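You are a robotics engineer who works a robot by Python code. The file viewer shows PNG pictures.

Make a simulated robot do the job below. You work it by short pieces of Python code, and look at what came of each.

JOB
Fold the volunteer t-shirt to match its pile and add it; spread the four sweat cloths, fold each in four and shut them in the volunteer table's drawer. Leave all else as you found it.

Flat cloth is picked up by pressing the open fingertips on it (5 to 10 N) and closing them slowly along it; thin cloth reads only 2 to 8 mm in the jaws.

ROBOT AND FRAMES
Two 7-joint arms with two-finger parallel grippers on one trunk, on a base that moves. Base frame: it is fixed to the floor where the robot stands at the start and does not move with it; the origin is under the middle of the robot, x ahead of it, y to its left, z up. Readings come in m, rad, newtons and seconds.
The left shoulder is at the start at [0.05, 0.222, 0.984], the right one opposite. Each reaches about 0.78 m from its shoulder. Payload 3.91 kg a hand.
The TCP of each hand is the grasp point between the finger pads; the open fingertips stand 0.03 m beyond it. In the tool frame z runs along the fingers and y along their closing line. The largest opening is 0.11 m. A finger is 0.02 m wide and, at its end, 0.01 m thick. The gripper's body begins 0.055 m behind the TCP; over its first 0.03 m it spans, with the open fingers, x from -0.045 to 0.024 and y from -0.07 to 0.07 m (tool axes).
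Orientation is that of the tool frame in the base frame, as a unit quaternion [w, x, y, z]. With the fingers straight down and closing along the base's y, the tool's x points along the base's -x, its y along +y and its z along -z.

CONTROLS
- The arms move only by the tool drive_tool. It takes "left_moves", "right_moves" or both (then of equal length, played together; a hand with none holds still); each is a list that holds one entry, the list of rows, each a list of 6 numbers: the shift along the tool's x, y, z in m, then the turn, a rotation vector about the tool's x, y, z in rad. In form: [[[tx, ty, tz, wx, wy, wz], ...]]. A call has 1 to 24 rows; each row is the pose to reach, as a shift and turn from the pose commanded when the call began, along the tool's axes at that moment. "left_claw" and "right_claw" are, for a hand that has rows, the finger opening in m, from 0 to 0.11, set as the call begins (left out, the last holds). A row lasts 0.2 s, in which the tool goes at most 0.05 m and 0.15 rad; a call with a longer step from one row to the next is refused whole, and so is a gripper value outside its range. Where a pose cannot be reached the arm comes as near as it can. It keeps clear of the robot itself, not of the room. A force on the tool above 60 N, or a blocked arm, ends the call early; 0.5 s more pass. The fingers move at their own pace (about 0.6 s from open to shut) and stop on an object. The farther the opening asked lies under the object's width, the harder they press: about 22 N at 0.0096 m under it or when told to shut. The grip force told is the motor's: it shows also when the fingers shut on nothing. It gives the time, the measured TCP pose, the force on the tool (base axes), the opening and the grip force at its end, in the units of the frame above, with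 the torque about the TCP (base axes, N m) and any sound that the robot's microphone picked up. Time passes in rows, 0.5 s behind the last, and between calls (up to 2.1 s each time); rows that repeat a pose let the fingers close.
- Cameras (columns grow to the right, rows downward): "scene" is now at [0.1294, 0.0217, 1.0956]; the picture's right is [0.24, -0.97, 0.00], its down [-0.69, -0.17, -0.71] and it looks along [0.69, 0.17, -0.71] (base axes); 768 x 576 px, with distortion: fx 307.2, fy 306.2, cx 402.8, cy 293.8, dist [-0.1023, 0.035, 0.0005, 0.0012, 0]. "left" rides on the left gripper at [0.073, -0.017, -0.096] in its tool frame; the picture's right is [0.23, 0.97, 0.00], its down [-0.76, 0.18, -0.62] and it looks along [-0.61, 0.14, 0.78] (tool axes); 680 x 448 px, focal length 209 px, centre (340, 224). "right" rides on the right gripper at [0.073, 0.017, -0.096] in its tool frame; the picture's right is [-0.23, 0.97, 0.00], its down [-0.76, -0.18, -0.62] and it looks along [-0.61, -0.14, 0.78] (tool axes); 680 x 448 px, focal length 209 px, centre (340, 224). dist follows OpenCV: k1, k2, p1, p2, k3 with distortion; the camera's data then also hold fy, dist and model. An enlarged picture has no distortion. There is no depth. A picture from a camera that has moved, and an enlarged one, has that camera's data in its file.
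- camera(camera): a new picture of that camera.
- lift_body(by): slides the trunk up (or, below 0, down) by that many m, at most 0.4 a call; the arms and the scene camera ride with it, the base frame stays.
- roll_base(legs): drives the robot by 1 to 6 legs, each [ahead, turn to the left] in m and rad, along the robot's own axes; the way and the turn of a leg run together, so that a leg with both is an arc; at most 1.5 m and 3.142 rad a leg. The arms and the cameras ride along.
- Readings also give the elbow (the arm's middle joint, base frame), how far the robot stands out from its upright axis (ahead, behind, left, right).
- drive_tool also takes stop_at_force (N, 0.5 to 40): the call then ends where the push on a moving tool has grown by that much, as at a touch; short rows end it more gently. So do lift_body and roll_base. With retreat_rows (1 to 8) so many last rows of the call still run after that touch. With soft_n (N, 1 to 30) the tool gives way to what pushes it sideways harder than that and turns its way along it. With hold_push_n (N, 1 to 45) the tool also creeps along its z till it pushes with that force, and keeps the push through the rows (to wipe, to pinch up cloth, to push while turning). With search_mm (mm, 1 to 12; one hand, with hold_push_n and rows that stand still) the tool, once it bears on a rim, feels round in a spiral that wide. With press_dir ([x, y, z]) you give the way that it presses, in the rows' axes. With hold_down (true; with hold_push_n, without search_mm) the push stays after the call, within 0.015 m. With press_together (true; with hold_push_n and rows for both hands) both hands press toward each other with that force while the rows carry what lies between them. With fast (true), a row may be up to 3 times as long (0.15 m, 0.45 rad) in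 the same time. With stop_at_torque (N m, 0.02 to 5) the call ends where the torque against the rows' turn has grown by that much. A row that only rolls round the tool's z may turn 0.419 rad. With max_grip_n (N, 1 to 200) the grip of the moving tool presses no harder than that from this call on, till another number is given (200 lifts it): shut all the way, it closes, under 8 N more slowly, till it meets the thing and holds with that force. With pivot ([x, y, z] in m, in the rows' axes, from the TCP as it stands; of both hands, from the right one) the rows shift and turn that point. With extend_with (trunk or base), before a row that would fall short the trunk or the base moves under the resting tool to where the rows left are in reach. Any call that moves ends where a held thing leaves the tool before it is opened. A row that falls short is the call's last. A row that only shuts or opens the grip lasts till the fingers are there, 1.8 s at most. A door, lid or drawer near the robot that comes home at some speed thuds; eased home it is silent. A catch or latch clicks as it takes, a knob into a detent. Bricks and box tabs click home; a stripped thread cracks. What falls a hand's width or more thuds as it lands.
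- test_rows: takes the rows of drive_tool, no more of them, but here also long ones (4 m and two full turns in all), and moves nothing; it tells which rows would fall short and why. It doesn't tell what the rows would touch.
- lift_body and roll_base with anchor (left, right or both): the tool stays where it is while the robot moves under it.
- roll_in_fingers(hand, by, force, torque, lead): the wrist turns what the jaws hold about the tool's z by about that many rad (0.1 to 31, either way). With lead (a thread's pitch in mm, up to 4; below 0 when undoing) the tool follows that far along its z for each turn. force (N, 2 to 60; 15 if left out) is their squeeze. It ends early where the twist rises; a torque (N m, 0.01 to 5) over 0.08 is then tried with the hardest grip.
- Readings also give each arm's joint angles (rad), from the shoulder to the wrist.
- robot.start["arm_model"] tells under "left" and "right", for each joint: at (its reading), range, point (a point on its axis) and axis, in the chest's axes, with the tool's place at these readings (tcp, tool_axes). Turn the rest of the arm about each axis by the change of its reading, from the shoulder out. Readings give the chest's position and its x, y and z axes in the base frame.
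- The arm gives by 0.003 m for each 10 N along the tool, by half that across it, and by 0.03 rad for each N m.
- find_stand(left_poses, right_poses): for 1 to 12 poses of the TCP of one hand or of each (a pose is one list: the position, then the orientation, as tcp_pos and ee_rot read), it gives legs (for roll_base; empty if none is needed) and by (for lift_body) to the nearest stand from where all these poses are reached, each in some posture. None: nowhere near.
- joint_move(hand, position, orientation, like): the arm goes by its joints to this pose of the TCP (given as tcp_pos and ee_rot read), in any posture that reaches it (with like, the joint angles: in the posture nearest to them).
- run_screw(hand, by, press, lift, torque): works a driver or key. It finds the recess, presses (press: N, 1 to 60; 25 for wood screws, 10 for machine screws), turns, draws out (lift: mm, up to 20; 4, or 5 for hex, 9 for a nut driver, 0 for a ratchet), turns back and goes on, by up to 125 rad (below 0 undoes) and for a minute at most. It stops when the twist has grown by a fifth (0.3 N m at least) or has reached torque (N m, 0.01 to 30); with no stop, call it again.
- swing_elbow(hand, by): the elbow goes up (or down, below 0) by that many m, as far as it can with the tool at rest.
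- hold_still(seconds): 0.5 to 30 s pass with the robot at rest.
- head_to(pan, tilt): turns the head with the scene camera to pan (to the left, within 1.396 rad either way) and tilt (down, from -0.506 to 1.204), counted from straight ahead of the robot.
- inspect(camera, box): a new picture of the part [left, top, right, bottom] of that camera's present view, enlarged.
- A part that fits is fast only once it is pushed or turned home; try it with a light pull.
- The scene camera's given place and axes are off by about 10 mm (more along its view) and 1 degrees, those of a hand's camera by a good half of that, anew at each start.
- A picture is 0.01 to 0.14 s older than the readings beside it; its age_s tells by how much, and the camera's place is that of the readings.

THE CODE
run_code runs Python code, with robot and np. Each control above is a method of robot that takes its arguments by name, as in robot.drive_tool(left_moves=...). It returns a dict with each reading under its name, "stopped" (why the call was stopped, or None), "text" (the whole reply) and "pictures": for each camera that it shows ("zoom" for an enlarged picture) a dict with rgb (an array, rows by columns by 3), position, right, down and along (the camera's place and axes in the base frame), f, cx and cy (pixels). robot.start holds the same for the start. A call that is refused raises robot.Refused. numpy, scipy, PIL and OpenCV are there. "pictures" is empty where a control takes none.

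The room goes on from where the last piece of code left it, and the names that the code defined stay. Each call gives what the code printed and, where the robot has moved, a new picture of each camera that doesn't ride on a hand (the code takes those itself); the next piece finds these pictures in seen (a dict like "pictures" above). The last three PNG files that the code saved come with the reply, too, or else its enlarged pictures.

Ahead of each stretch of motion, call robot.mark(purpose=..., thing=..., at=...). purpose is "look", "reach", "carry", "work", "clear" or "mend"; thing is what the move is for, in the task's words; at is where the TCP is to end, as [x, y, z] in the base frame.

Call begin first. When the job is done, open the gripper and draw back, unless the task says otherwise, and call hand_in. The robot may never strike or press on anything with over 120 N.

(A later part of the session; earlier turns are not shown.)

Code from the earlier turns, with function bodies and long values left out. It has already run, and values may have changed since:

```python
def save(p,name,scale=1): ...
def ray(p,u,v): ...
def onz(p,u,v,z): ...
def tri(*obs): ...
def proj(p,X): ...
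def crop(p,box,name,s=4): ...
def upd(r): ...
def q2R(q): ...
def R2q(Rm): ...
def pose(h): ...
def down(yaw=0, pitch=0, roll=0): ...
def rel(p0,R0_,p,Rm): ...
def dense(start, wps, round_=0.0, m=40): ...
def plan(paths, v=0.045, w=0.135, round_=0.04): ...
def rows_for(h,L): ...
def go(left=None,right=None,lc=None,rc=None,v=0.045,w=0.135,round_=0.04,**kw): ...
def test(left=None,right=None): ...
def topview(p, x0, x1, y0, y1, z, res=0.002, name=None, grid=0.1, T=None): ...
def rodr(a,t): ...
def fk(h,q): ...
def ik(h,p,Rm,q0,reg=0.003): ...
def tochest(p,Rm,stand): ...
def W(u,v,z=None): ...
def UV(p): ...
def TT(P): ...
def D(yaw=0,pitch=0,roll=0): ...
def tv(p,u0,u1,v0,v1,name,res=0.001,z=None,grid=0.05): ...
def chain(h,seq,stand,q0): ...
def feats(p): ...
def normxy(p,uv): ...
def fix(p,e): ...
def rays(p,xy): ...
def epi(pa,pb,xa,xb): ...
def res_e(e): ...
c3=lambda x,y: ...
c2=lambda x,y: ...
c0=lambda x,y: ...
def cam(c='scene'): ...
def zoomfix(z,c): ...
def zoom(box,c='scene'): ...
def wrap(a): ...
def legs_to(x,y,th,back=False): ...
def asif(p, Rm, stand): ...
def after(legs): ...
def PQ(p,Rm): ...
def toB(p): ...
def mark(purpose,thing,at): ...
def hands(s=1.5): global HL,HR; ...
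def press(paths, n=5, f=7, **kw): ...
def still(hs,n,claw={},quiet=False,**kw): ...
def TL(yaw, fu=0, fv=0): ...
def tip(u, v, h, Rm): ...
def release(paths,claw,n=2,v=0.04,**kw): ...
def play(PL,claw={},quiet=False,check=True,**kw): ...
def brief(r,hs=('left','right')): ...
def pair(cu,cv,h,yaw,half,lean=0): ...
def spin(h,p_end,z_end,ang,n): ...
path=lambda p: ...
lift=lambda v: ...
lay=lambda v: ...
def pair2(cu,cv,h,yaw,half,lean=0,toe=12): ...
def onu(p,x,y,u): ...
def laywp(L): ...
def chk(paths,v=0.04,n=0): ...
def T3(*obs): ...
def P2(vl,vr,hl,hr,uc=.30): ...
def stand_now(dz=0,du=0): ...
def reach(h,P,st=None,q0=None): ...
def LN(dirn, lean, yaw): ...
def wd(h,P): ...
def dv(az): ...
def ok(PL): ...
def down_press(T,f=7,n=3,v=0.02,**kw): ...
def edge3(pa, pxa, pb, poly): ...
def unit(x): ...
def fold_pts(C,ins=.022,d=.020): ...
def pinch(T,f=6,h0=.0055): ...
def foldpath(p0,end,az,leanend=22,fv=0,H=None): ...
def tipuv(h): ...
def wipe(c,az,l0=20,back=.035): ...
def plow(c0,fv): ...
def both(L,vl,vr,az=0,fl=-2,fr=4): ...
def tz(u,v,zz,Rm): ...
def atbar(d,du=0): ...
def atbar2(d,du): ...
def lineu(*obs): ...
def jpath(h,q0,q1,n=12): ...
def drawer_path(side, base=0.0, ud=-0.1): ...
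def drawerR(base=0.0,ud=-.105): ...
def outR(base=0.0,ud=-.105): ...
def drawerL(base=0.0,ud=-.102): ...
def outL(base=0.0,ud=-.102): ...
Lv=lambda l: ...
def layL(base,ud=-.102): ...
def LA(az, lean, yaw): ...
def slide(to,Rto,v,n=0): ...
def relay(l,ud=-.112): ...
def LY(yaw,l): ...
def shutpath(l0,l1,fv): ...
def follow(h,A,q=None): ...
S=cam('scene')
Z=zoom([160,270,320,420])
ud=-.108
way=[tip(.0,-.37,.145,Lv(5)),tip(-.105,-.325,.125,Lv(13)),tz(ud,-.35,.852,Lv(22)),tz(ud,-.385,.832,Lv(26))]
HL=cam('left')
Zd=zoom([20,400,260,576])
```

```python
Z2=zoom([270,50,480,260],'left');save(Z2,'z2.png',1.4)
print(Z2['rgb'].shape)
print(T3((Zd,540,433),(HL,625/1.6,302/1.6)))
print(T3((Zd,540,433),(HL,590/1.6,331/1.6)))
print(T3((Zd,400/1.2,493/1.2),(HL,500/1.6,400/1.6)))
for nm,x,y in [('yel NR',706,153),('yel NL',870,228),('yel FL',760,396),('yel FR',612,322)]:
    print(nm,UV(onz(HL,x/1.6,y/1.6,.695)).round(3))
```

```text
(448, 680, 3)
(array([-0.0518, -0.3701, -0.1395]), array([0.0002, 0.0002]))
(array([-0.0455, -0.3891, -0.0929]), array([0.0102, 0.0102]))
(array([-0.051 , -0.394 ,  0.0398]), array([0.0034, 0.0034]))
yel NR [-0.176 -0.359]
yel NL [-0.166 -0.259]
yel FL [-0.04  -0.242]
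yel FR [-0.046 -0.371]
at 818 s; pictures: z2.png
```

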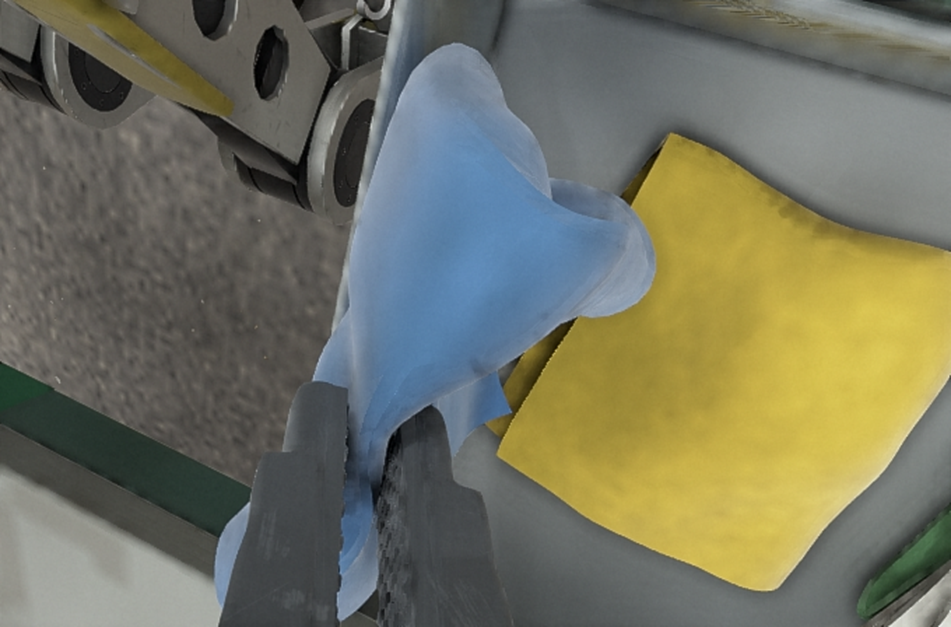

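```python
for z in (.74,.725,.71):
    print('z',z,'Lfar',UV(onz(Z2,511/1.4,414/1.4,z)).round(3),'Lfar2',UV(onz(Z2,498/1.4,373/1.4,z)).round(3),'Rfar(scene)',UV(onz(Zd,648/1.2,520/1.2,z)).round(3),
      'Lnear',UV(onz(Z2,655/1.4,255/1.4,z)).round(3),'Lnear2',UV(onz(Z2,600/1.4,315/1.4,z)).round(3),'Rnear',UV(onz(Z2,590/1.4,185/1.4,z)).round(3))
Zd2=zoom([90,505,215,576]);save(Zd2,'z.png',1.3)
```

```text
z 0.74 Lfar [-0.085 -0.368] Lfar2 [-0.098 -0.378] Rfar(scene) [-0.054 -0.416] Lnear [-0.149 -0.348] Lnear2 [-0.128 -0.355] Rnear [-0.16  -0.373]
z 0.725 Lfar [-0.079 -0.369] Lfar2 [-0.092 -0.38 ] Rfar(scene) [-0.054 -0.408] Lnear [-0.146 -0.348] Lnear2 [-0.124 -0.355] Rnear [-0.158 -0.375]
z 0.71 Lfar [-0.072 -0.371] Lfar2 [-0.086 -0.382] Rfar(scene) [-0.053 -0.399] Lnear [-0.144 -0.348] Lnear2 [-0.12  -0.355] Rnear [-0.157 -0.376]
at 818 s; pictures: z.png
```

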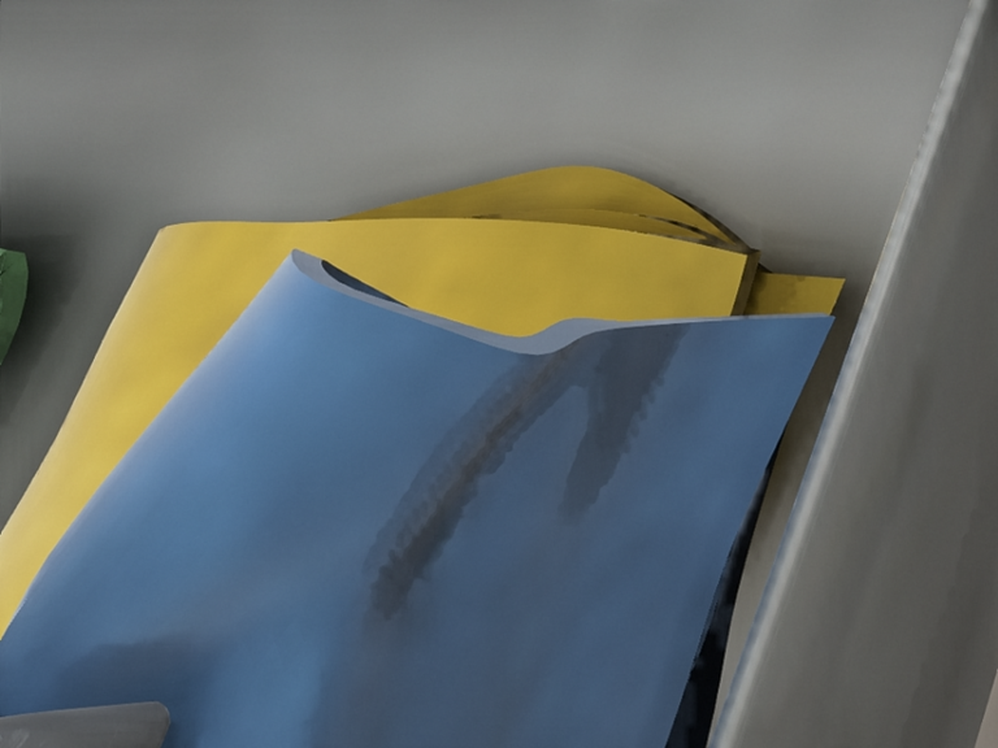

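```python
arc=[tz(ud,-.399,.817,Lv(26)),tz(ud,-.357,.802,Lv(27)),tz(ud,-.317,.789,Lv(27)),tz(ud,-.289,.768,Lv(26))]
print(chk({'left':arc+[tz(ud,-.272,.747,Lv(23)),tz(ud,-.27,.727,Lv(20))]},v=.017))
r=go(left=arc,v=.015,round_=.01)
HL=cam('left');save(HL,'l.png',1.6)
Z2=zoom([230,30,480,280],'left');save(Z2,'z2.png',1.4)
Zd=zoom([20,490,230,576]);save(Zd,'z.png',1.2)
```

```text
ok 11
t 819.8 stopped: None | base [-0.2057 -0.7292 -0.0118] chest z 1.1897
  left tip [-0.1074 -0.2885] h -0.0326 F [-1.0, 0.1, 2.1] open 0.009 grip 21.7 q [1.38, 2.03, -2.34, 1.82, 2.02, -0.81, -0.63]
at 820 s; pictures: scene, l.png, z2.png, z.png
```

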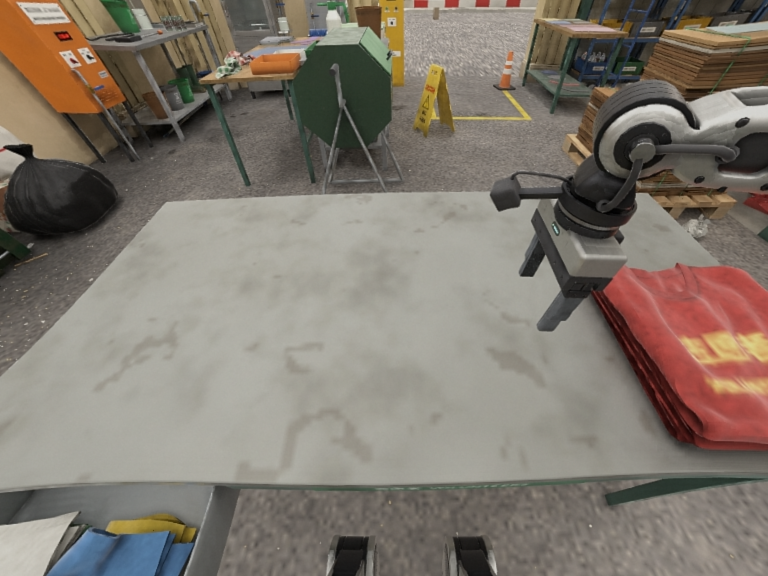

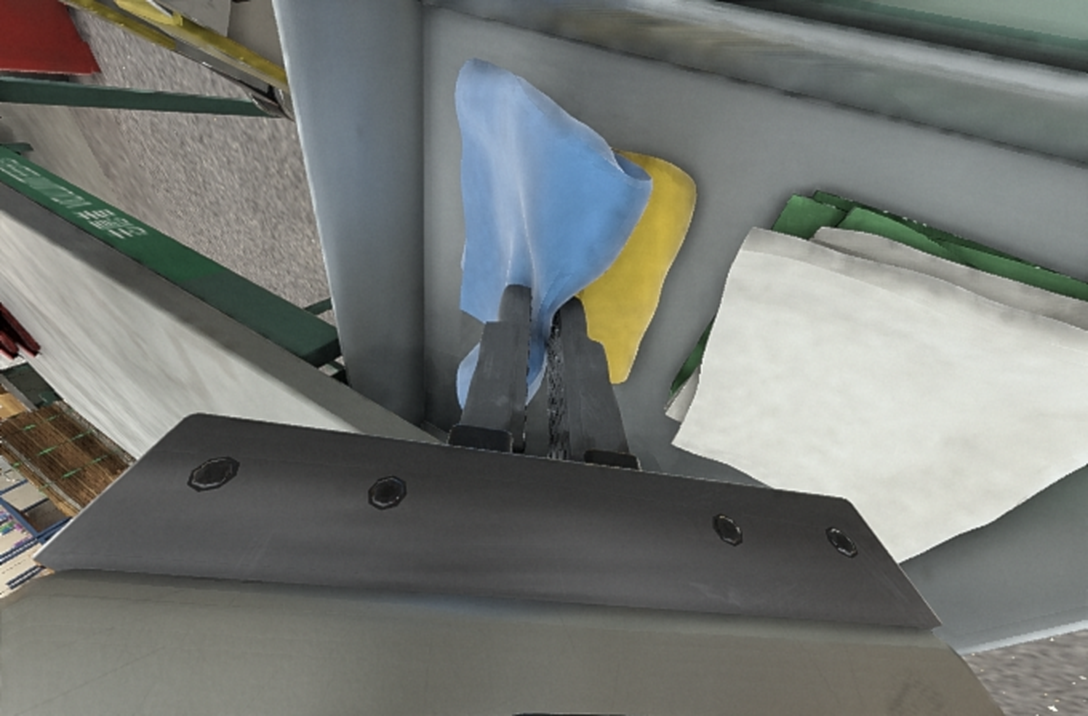

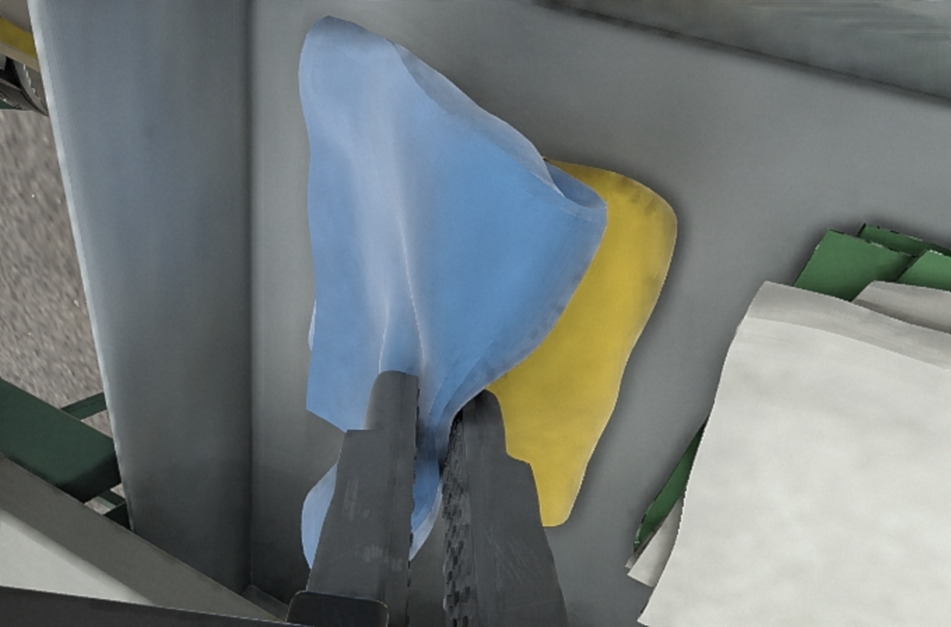

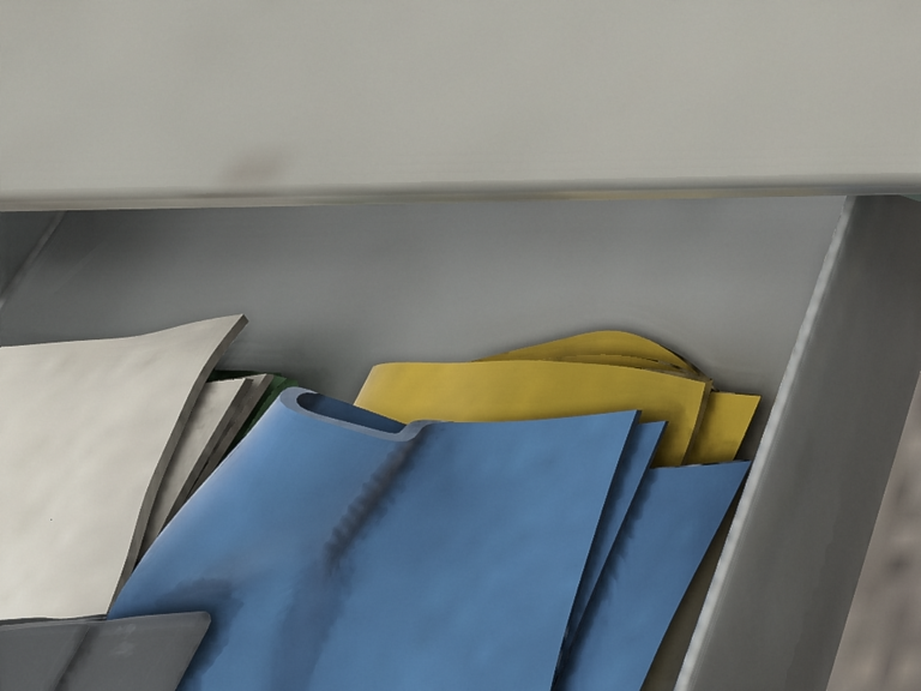

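```python
for nm,x,y,z in [('top1',640,411,.712),('top2',665,422,.707),('bot',748,461,.698),('yel top',712,380,.692),('yel bot',761,395,.682),('ridge far',295,392,.77)]:
    print(nm,UV(onz(Zd,x/1.2,y/1.2,z)).round(3))
print('top1',T3((Zd,640/1.2,411/1.2),(Z2,307/1.4,409/1.4)))
print('bot',T3((Zd,748/1.2,461/1.2),(Z2,309/1.4,345/1.4)))
print('near top',UV(onz(Z2,325/1.4,16/1.4,.705)).round(3),UV(onz(Z2,300/1.4,60/1.4,.705)).round(3),'ridge near',UV(onz(Z2,600/1.4,210/1.4,.74)).round(3))
Z3=zoom([275,25,415,150],'left');save(Z3,'z3.png',1.4)
Zd2=zoom([90,505,215,576]);save(Zd2,'z.png',1.3)
```

```text
top1 [-0.052 -0.363]
top2 [-0.055 -0.37 ]
bot [-0.066 -0.398]
yel top [-0.044 -0.371]
yel bot [-0.048 -0.385]
ridge far [-0.048 -0.289]
top1 (array([-0.0522, -0.3661, -0.0823]), array([0.0005, 0.0005]))
bot (array([-0.0646, -0.3904, -0.1146]), array([0.0015, 0.0015]))
near top [-0.185 -0.38 ] [-0.172 -0.389] ridge near [-0.163 -0.272]
at 820 s; pictures: z3.png, z.png
```

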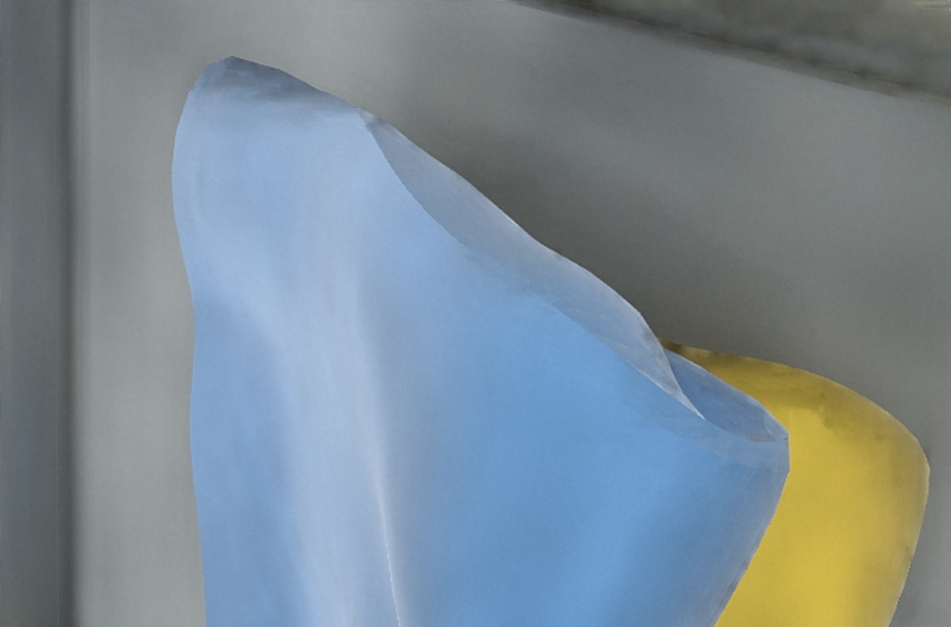

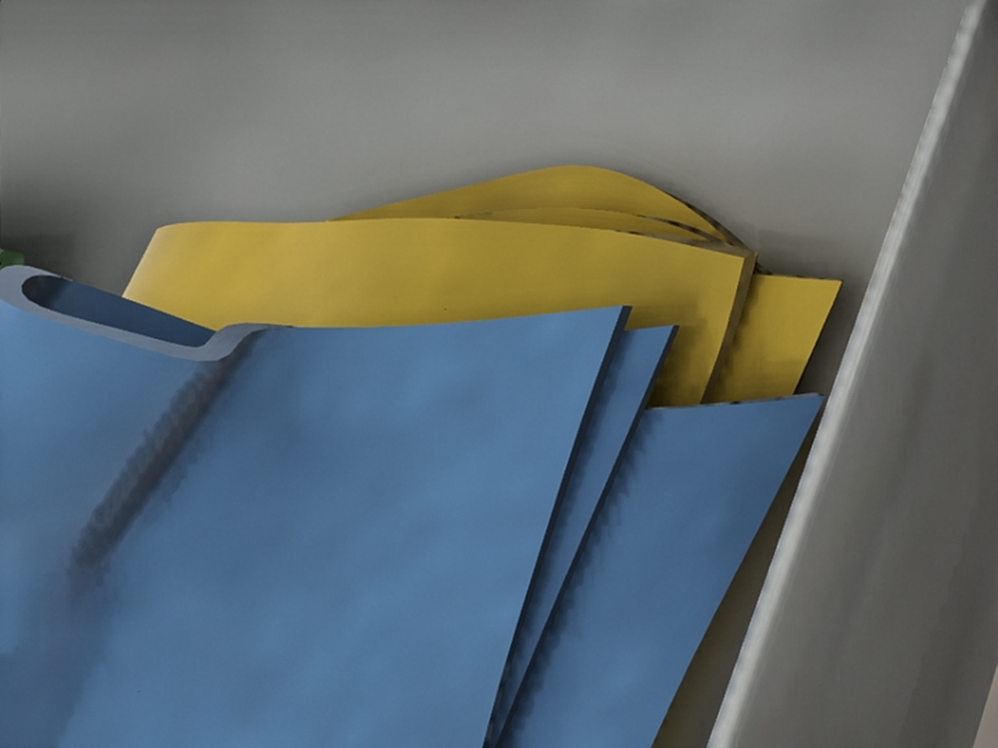

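```python
r=go(left=[tz(ud,-.282,.746,Lv(26)),tz(ud,-.279,.728,Lv(24))],v=.014,round_=.01)
HL=cam('left');save(HL,'l.png',1.6)
Zd=zoom([20,490,230,576]);save(Zd,'z.png',1.2)
```

```text
t 821.0 stopped: None | base [-0.2057 -0.7292 -0.0118] chest z 1.1897
  left tip [-0.1075 -0.2784] h -0.0710 F [-1.2, 0.8, 2.8] open 0.009 grip 21.9 q [1.48, 1.92, -2.54, 1.71, 2.08, -0.69, -0.69]
at 821 s; pictures: scene, l.png, z.png
```

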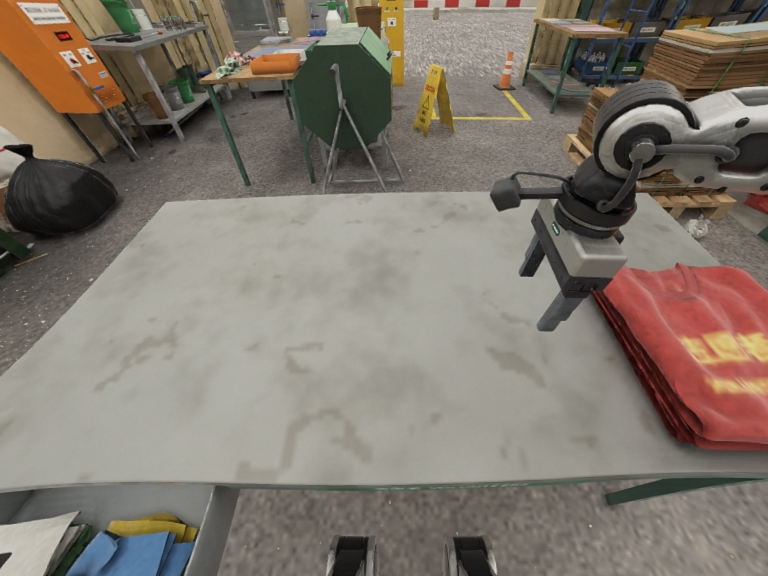

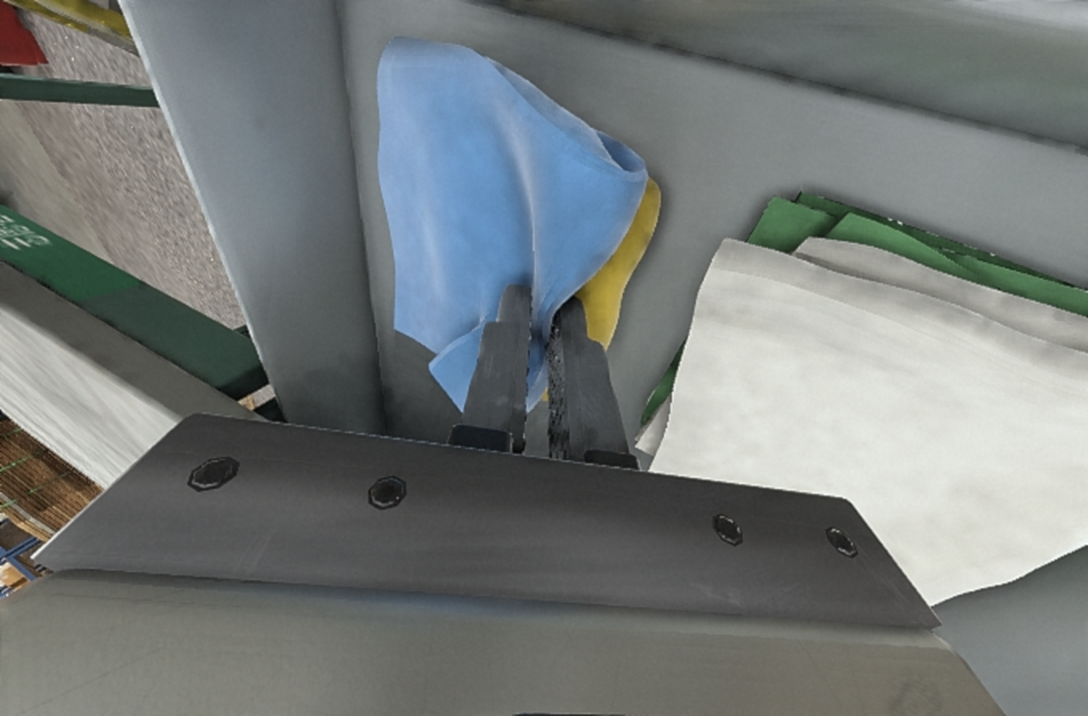

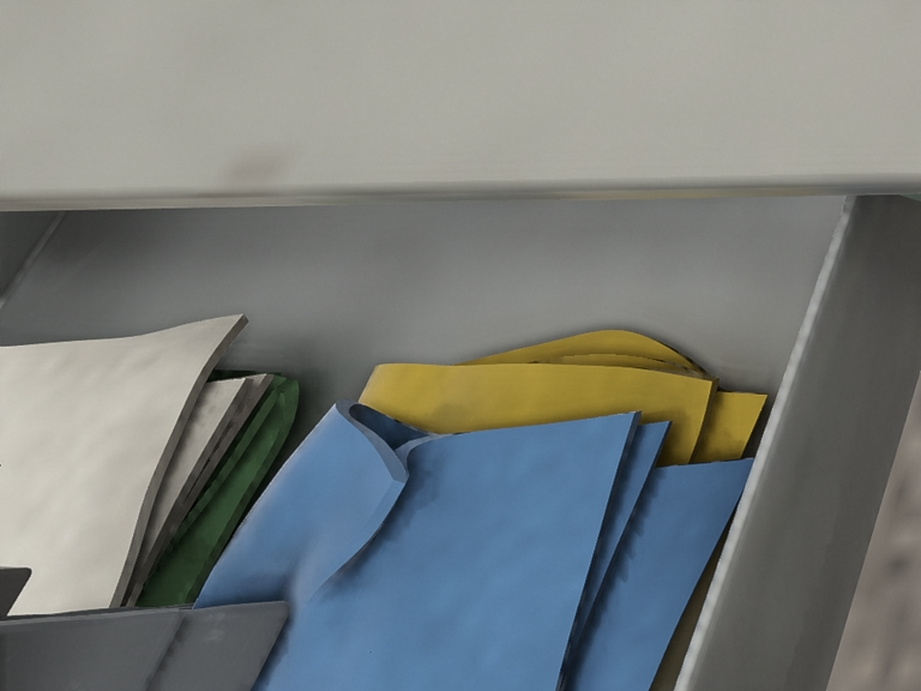

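```python
for l in (34,40,46):
    print(l,chk({'left':[tz(ud,-.266,.738,Lv(l-6)),tz(ud,-.256,.736,Lv(l))]},v=.014))
Zd2=zoom([60,505,185,576]);save(Zd2,'z.png',1.3)
Z2=zoom([230,130,400,280],'left');save(Z2,'z2.png',1.3)
```

```text
34 ok 3
40 left hand would fall short: row 3 (row 3: joint 3, 5 at its end (1 is at the shoulder); short by 0.005 m and 0.035 rad; another posture of the arm reaches the last pose; 
46 left hand would fall short: row 3, 4 (row 3: joint 3, 5 at its end (1 is at the shoulder); short by 0.004 m and 0.052 rad; another posture of the arm reaches the last pos
at 821 s; pictures: scene, z.png, z2.png
```

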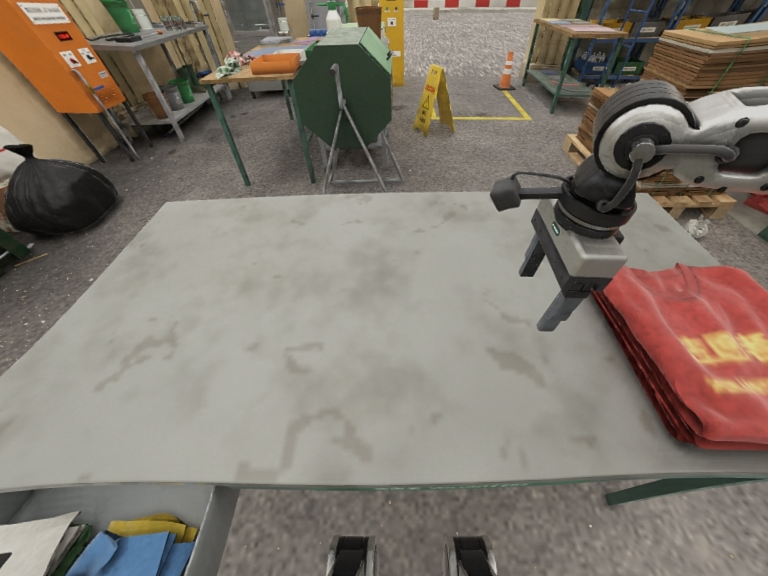

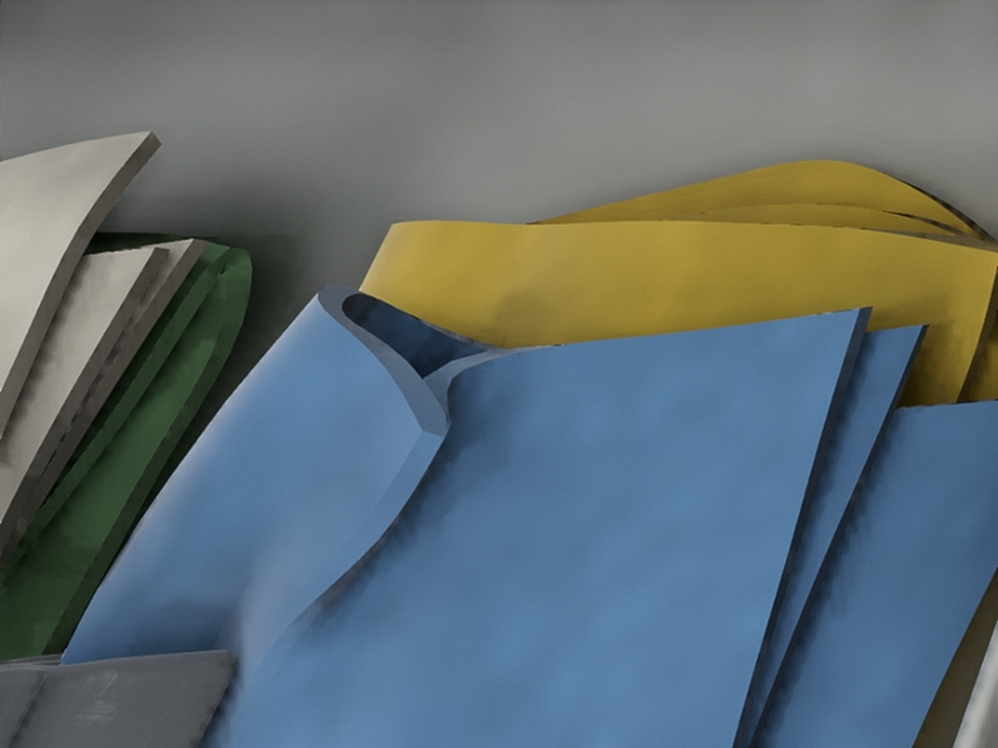

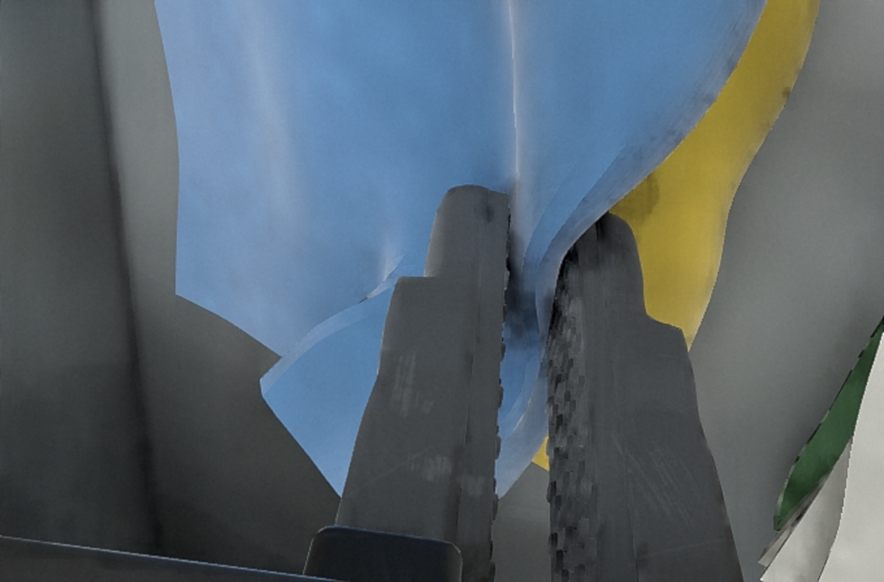

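```python
pth=[tz(ud,-.268,.737,TL(4,0,-28)),tz(ud,-.257,.738,TL(9,0,-33))]
print(chk({'left':pth},v=.012))
mark('work','blue sweat cloth: draw the fold flat',pth[-1][0])
r=go(left=pth,v=.012,round_=.01)
HL=cam('left');save(HL,'l.png',1.6)
Zd=zoom([20,490,230,576]);save(Zd,'z.png',1.2)
```

```text
ok 3
t 822.1 stopped: None | base [-0.2058 -0.7292 -0.0118] chest z 1.1895
  left tip [-0.1084 -0.2576] h -0.0623 F [-0.6, -1.7, 1.3] open 0.009 grip 20.9 q [1.38, 1.78, -2.56, 1.47, 2.57, -0.86, -0.94]
at 822 s; pictures: scene, l.png, z.png
```

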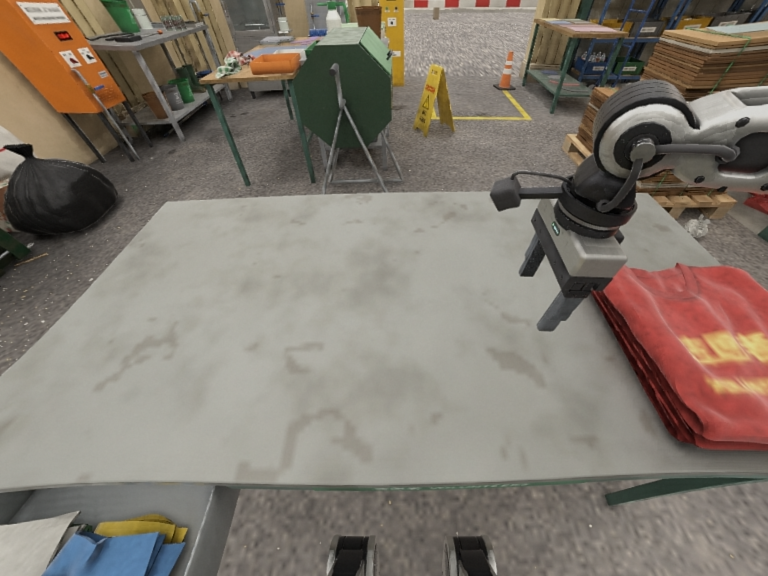

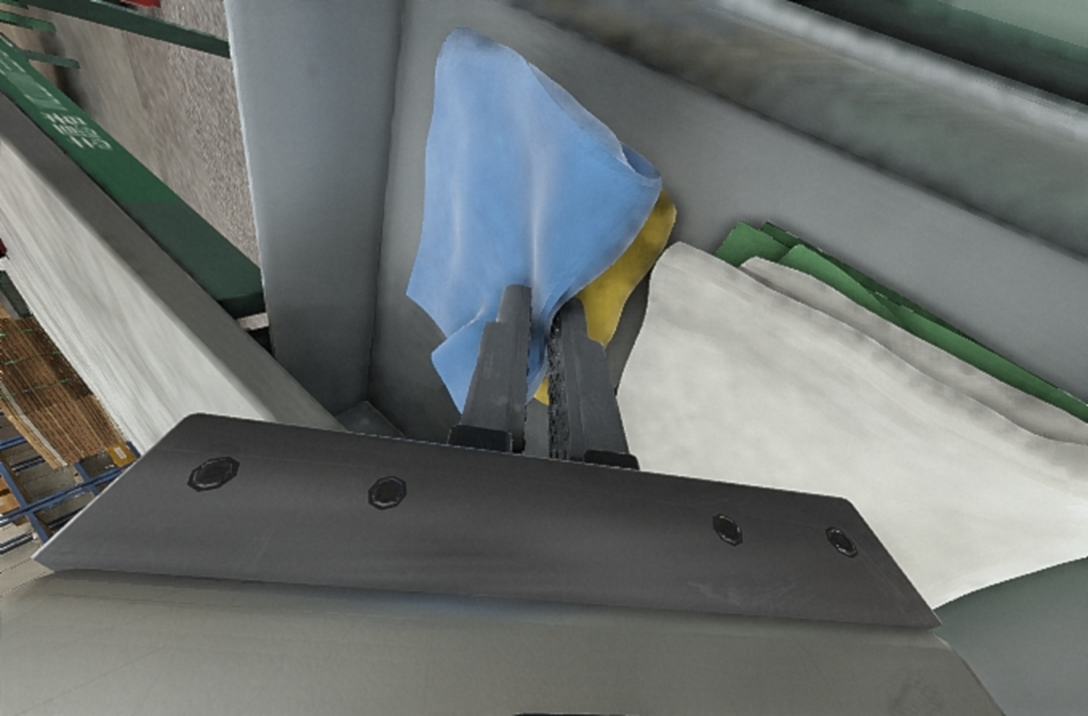

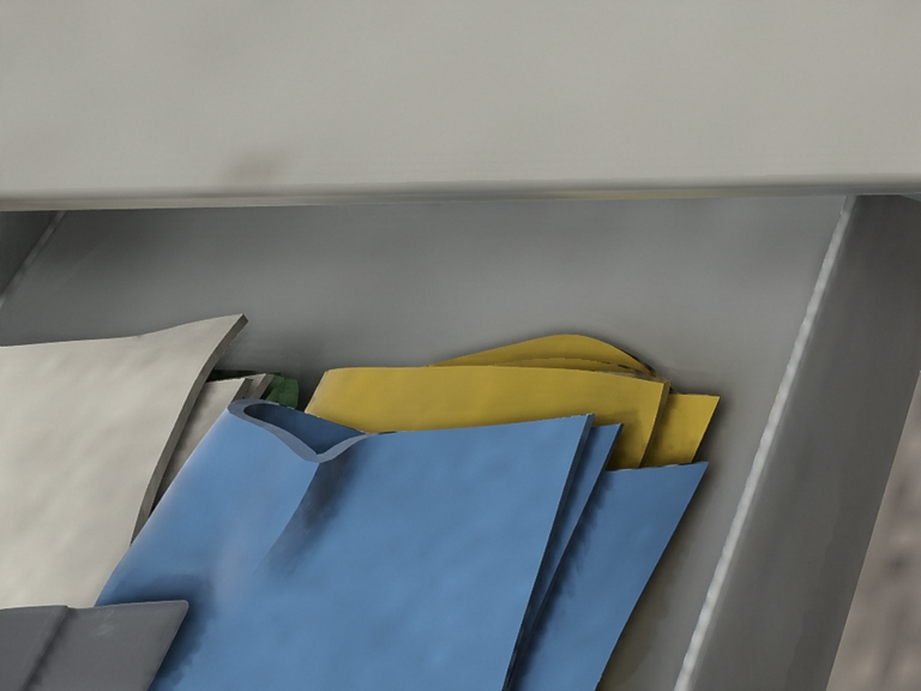

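```python
print('white edge',UV(onz(HL,622/1.6,380/1.6,.725)).round(3),UV(onz(HL,655/1.6,270/1.6,.725)).round(3))
out=[tz(ud,-.247,.752,TL(8,0,-27)),tz(ud-.002,-.243,.785,TL(4,0,-14)),tz(-.125,-.262,.828,Lv(3))]
print(chk({'left':out},v=.022,n=2))
mark('clear','blue sweat cloth',out[-1][0])
r=release({'left':out},0.030,n=2,v=.022)
HL=cam('left');save(HL,'l.png',1.6)
Zd=zoom([20,490,230,576]);save(Zd,'z.png',1.2)
```

```text
white edge [-0.096 -0.215] [-0.145 -0.229]
ok 7
t 824.2 stopped: None | base [-0.2058 -0.7292 -0.0138] chest z 1.1895
  left tip [-0.1248 -0.2622] h 0.0283 F [-2.1, 0.6, 0.1] open 0.03 grip 0.0 q [0.79, 2.2, -1.89, 2.22, 1.42, -0.54, 0.01]
at 824 s; pictures: scene, l.png, z.png
```

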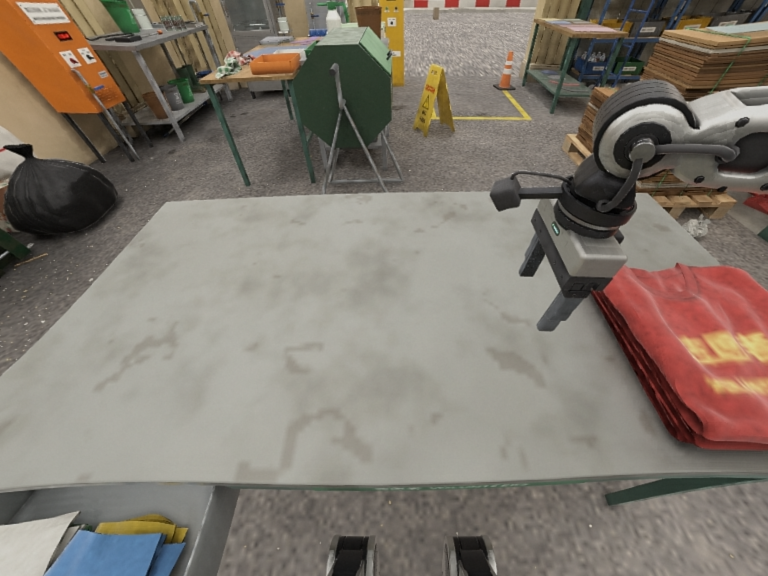

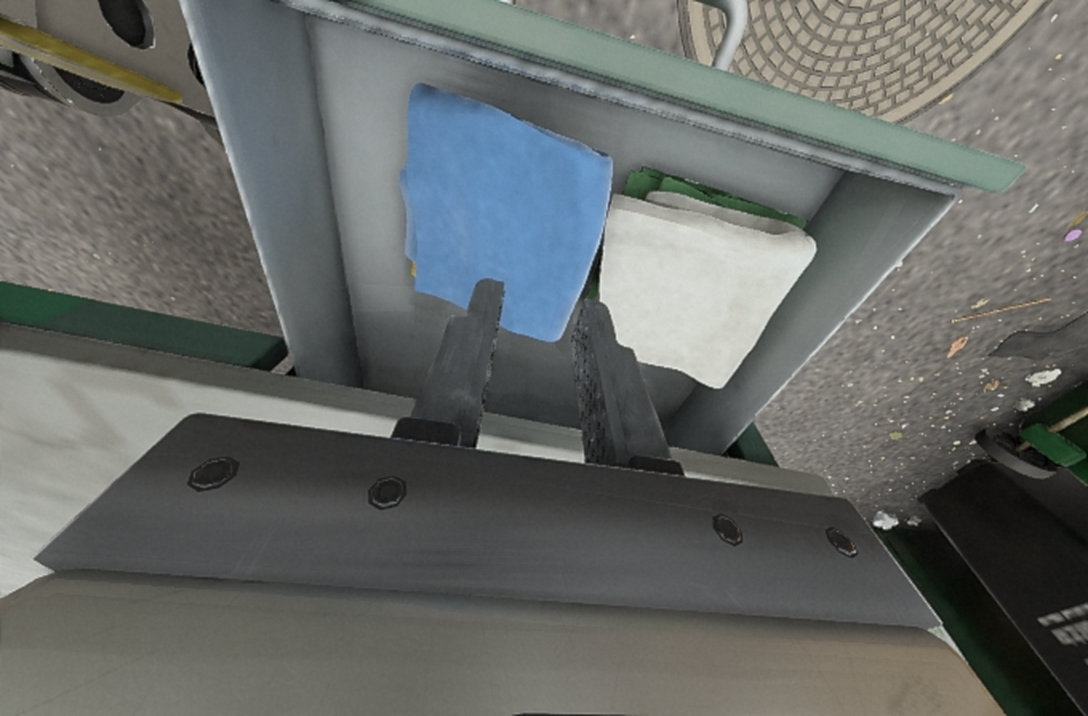

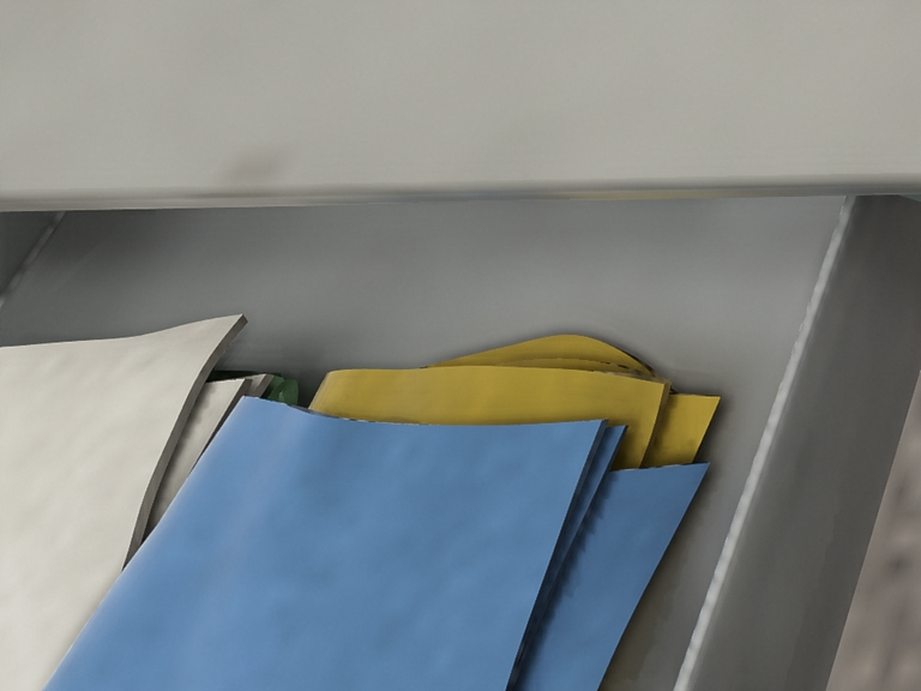

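```python
Z2=zoom([235,40,405,230],'left');save(Z2,'z2.png',1.4)
Z3=zoom([360,90,530,255],'left');save(Z3,'z3.png',1.4)
tv(HL,-.25,.03,-.47,-.03,'t.png',res=.0005,z=.72)
print(Z2['rgb'].shape,Z3['rgb'].shape)
```

```text
(448, 680, 3) (448, 680, 3)
at 824 s; pictures: z2.png, z3.png, t.png
```

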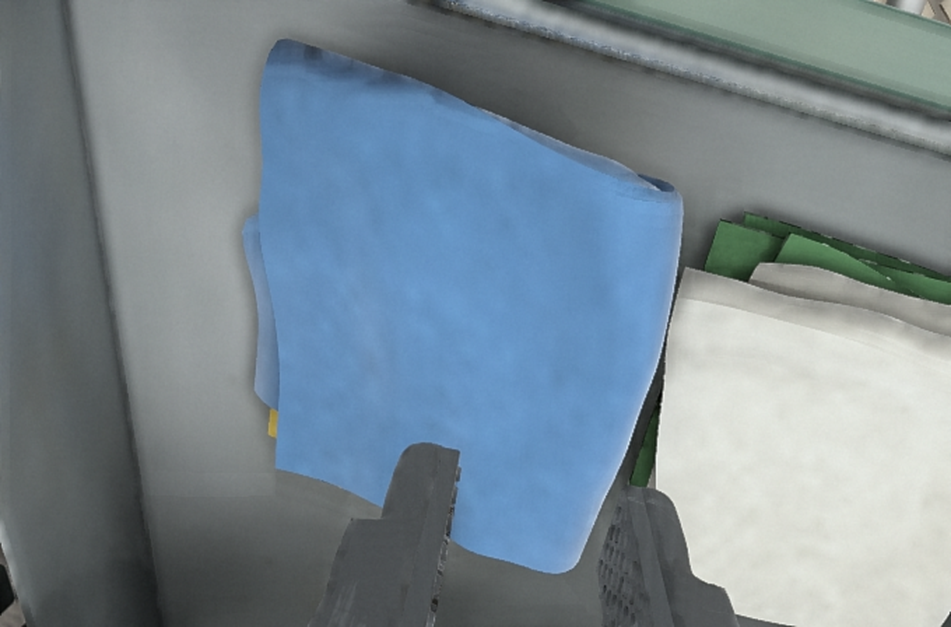

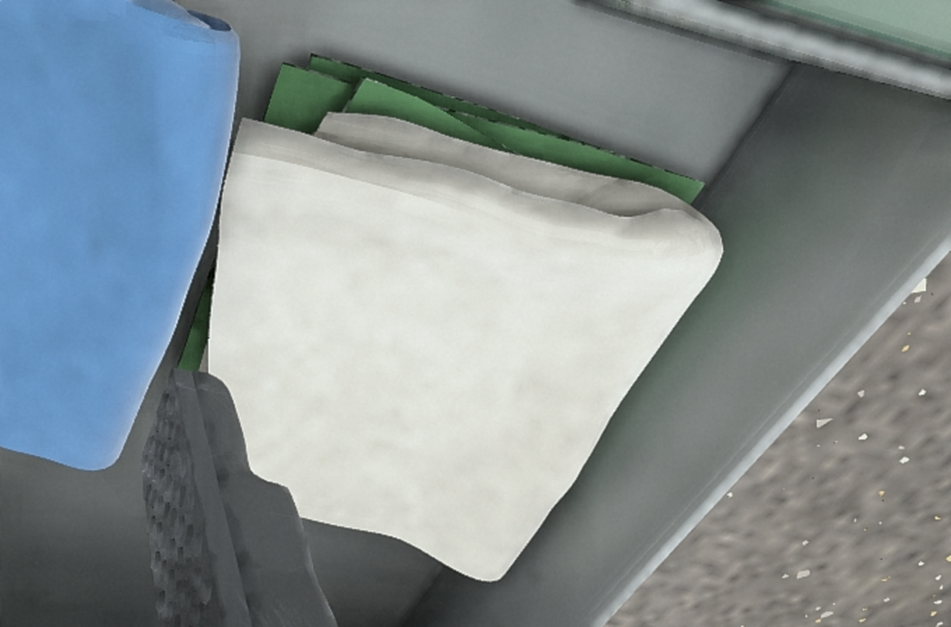

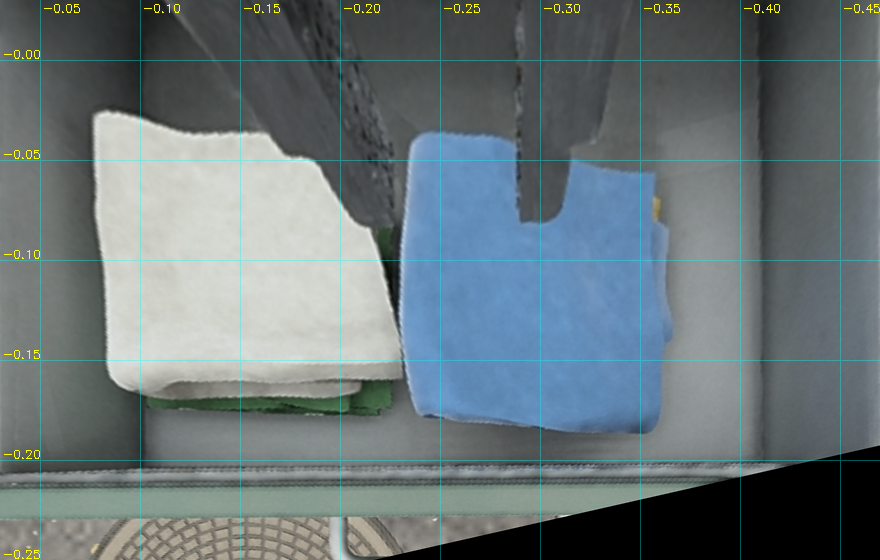

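```python
print('far-left',T3((Zd,250/1.2,397/1.2),(Z2,555/1.4,573/1.4)))
print('far-right top',T3((Zd,603/1.2,420/1.2),(Z2,276/1.4,468/1.4)))
print('far-right bot',T3((Zd,709/1.2,463/1.2),(Z2,255/1.4,390/1.4)))
print('white far-right',onz(Zd,244/1.2,315/1.2,.73), UV(onz(Zd,244/1.2,315/1.2,.73)))
app,push,end,back=shutpath(22,44,0)
print(chk({'left':app},v=.03),chk({'left':app+push},v=.03),chk({'left':app+push+end+back},v=.04))
for nm,pp in (('app',app),('push',push),('end',end),('back',back)):
    for a in pp:
        c=a[0]+a[1].apply([.073,-.017,-.096]); b=a[0]+a[1].apply([-.045,0,-.055]); b2=a[0]+a[1].apply([-.045,0,-.085])
        print(nm,UV(a[0]+a[1].apply([0,0,.03])).round(3),round((a[0]+a[1].apply([0,0,.03]))[2],3),'cam',UV(c).round(3),round(c[2],3),'body',UV(b).round(3),round(b[2],3),UV(b2).round(3),round(b2[2],3))
```

```text
far-left (array([-0.0474, -0.2445, -0.065 ]), array([0.0007, 0.0007]))
far-right top (array([-0.0551, -0.3566, -0.0806]), array([0.0004, 0.0004]))
far-right bot (array([-0.067 , -0.3773, -0.1162]), array([0.0009, 0.0009]))
white far-right [0.448  0.1315 0.73  ] [-0.0255 -0.2225]
ok 7 ok 14 ok 16
app [-0.225 -0.258] 0.825 cam [-0.329 -0.275] 0.927 body [-0.204 -0.258] 0.919 [-0.212 -0.258] 0.948
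app [-0.252 -0.25 ] 0.785 cam [-0.367 -0.267] 0.874 body [-0.242 -0.25 ] 0.881 [-0.253 -0.25 ] 0.908
app [-0.243 -0.248] 0.731 cam [-0.358 -0.265] 0.82 body [-0.233 -0.248] 0.827 [-0.244 -0.248] 0.854
push [-0.225 -0.248] 0.731 cam [-0.34  -0.265] 0.82 body [-0.215 -0.248] 0.827 [-0.226 -0.248] 0.854
push [-0.02  -0.248] 0.729 cam [-0.16  -0.265] 0.769 body [-0.047 -0.248] 0.821 [-0.068 -0.248] 0.843
end [ 0.002 -0.248] 0.729 cam [-0.138 -0.265] 0.769 body [-0.025 -0.248] 0.821 [-0.046 -0.248] 0.843
back [-0.06 -0.25] 0.755 cam [-0.2   -0.267] 0.795 body [-0.087 -0.25 ] 0.847 [-0.108 -0.25 ] 0.869
back [-0.11 -0.26] 0.84 cam [-0.225 -0.277] 0.929 body [-0.1  -0.26] 0.936 [-0.111 -0.26 ] 0.963
at 824 s; pictures: scene
```

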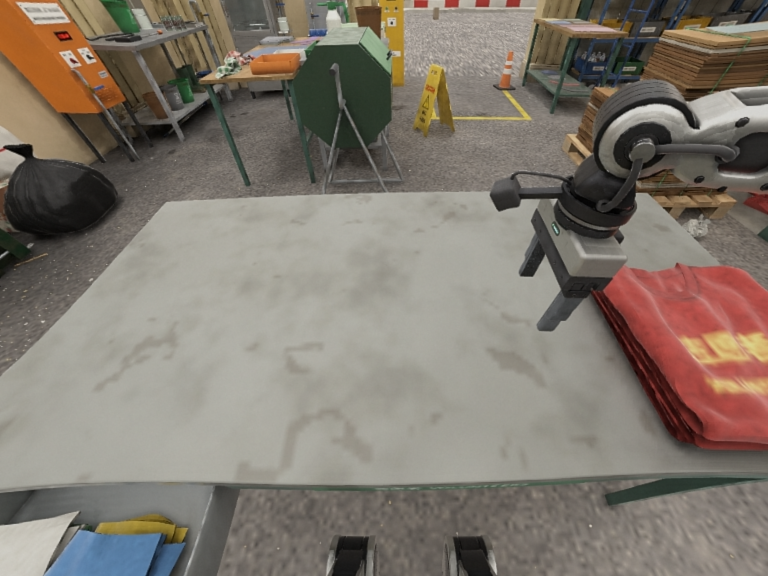

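```python
mark('reach',"volunteer table's drawer",app[-1][0])
r=go(left=app,lc=0.0,v=.03,round_=.02)
HL=cam('left');save(HL,'l.png',1.6)
```

```text
t 826.8 stopped: None | base [-0.2059 -0.7292 -0.0118] chest z 1.1903
  left tip [-0.2428 -0.2478] h -0.0696 F [0.5, 1.1, 3.3] open 0.0 grip 16.5 q [0.37, 1.56, -2.55, 1.76, 1.71, 1.0, -0.22]
at 827 s; pictures: scene, l.png
```

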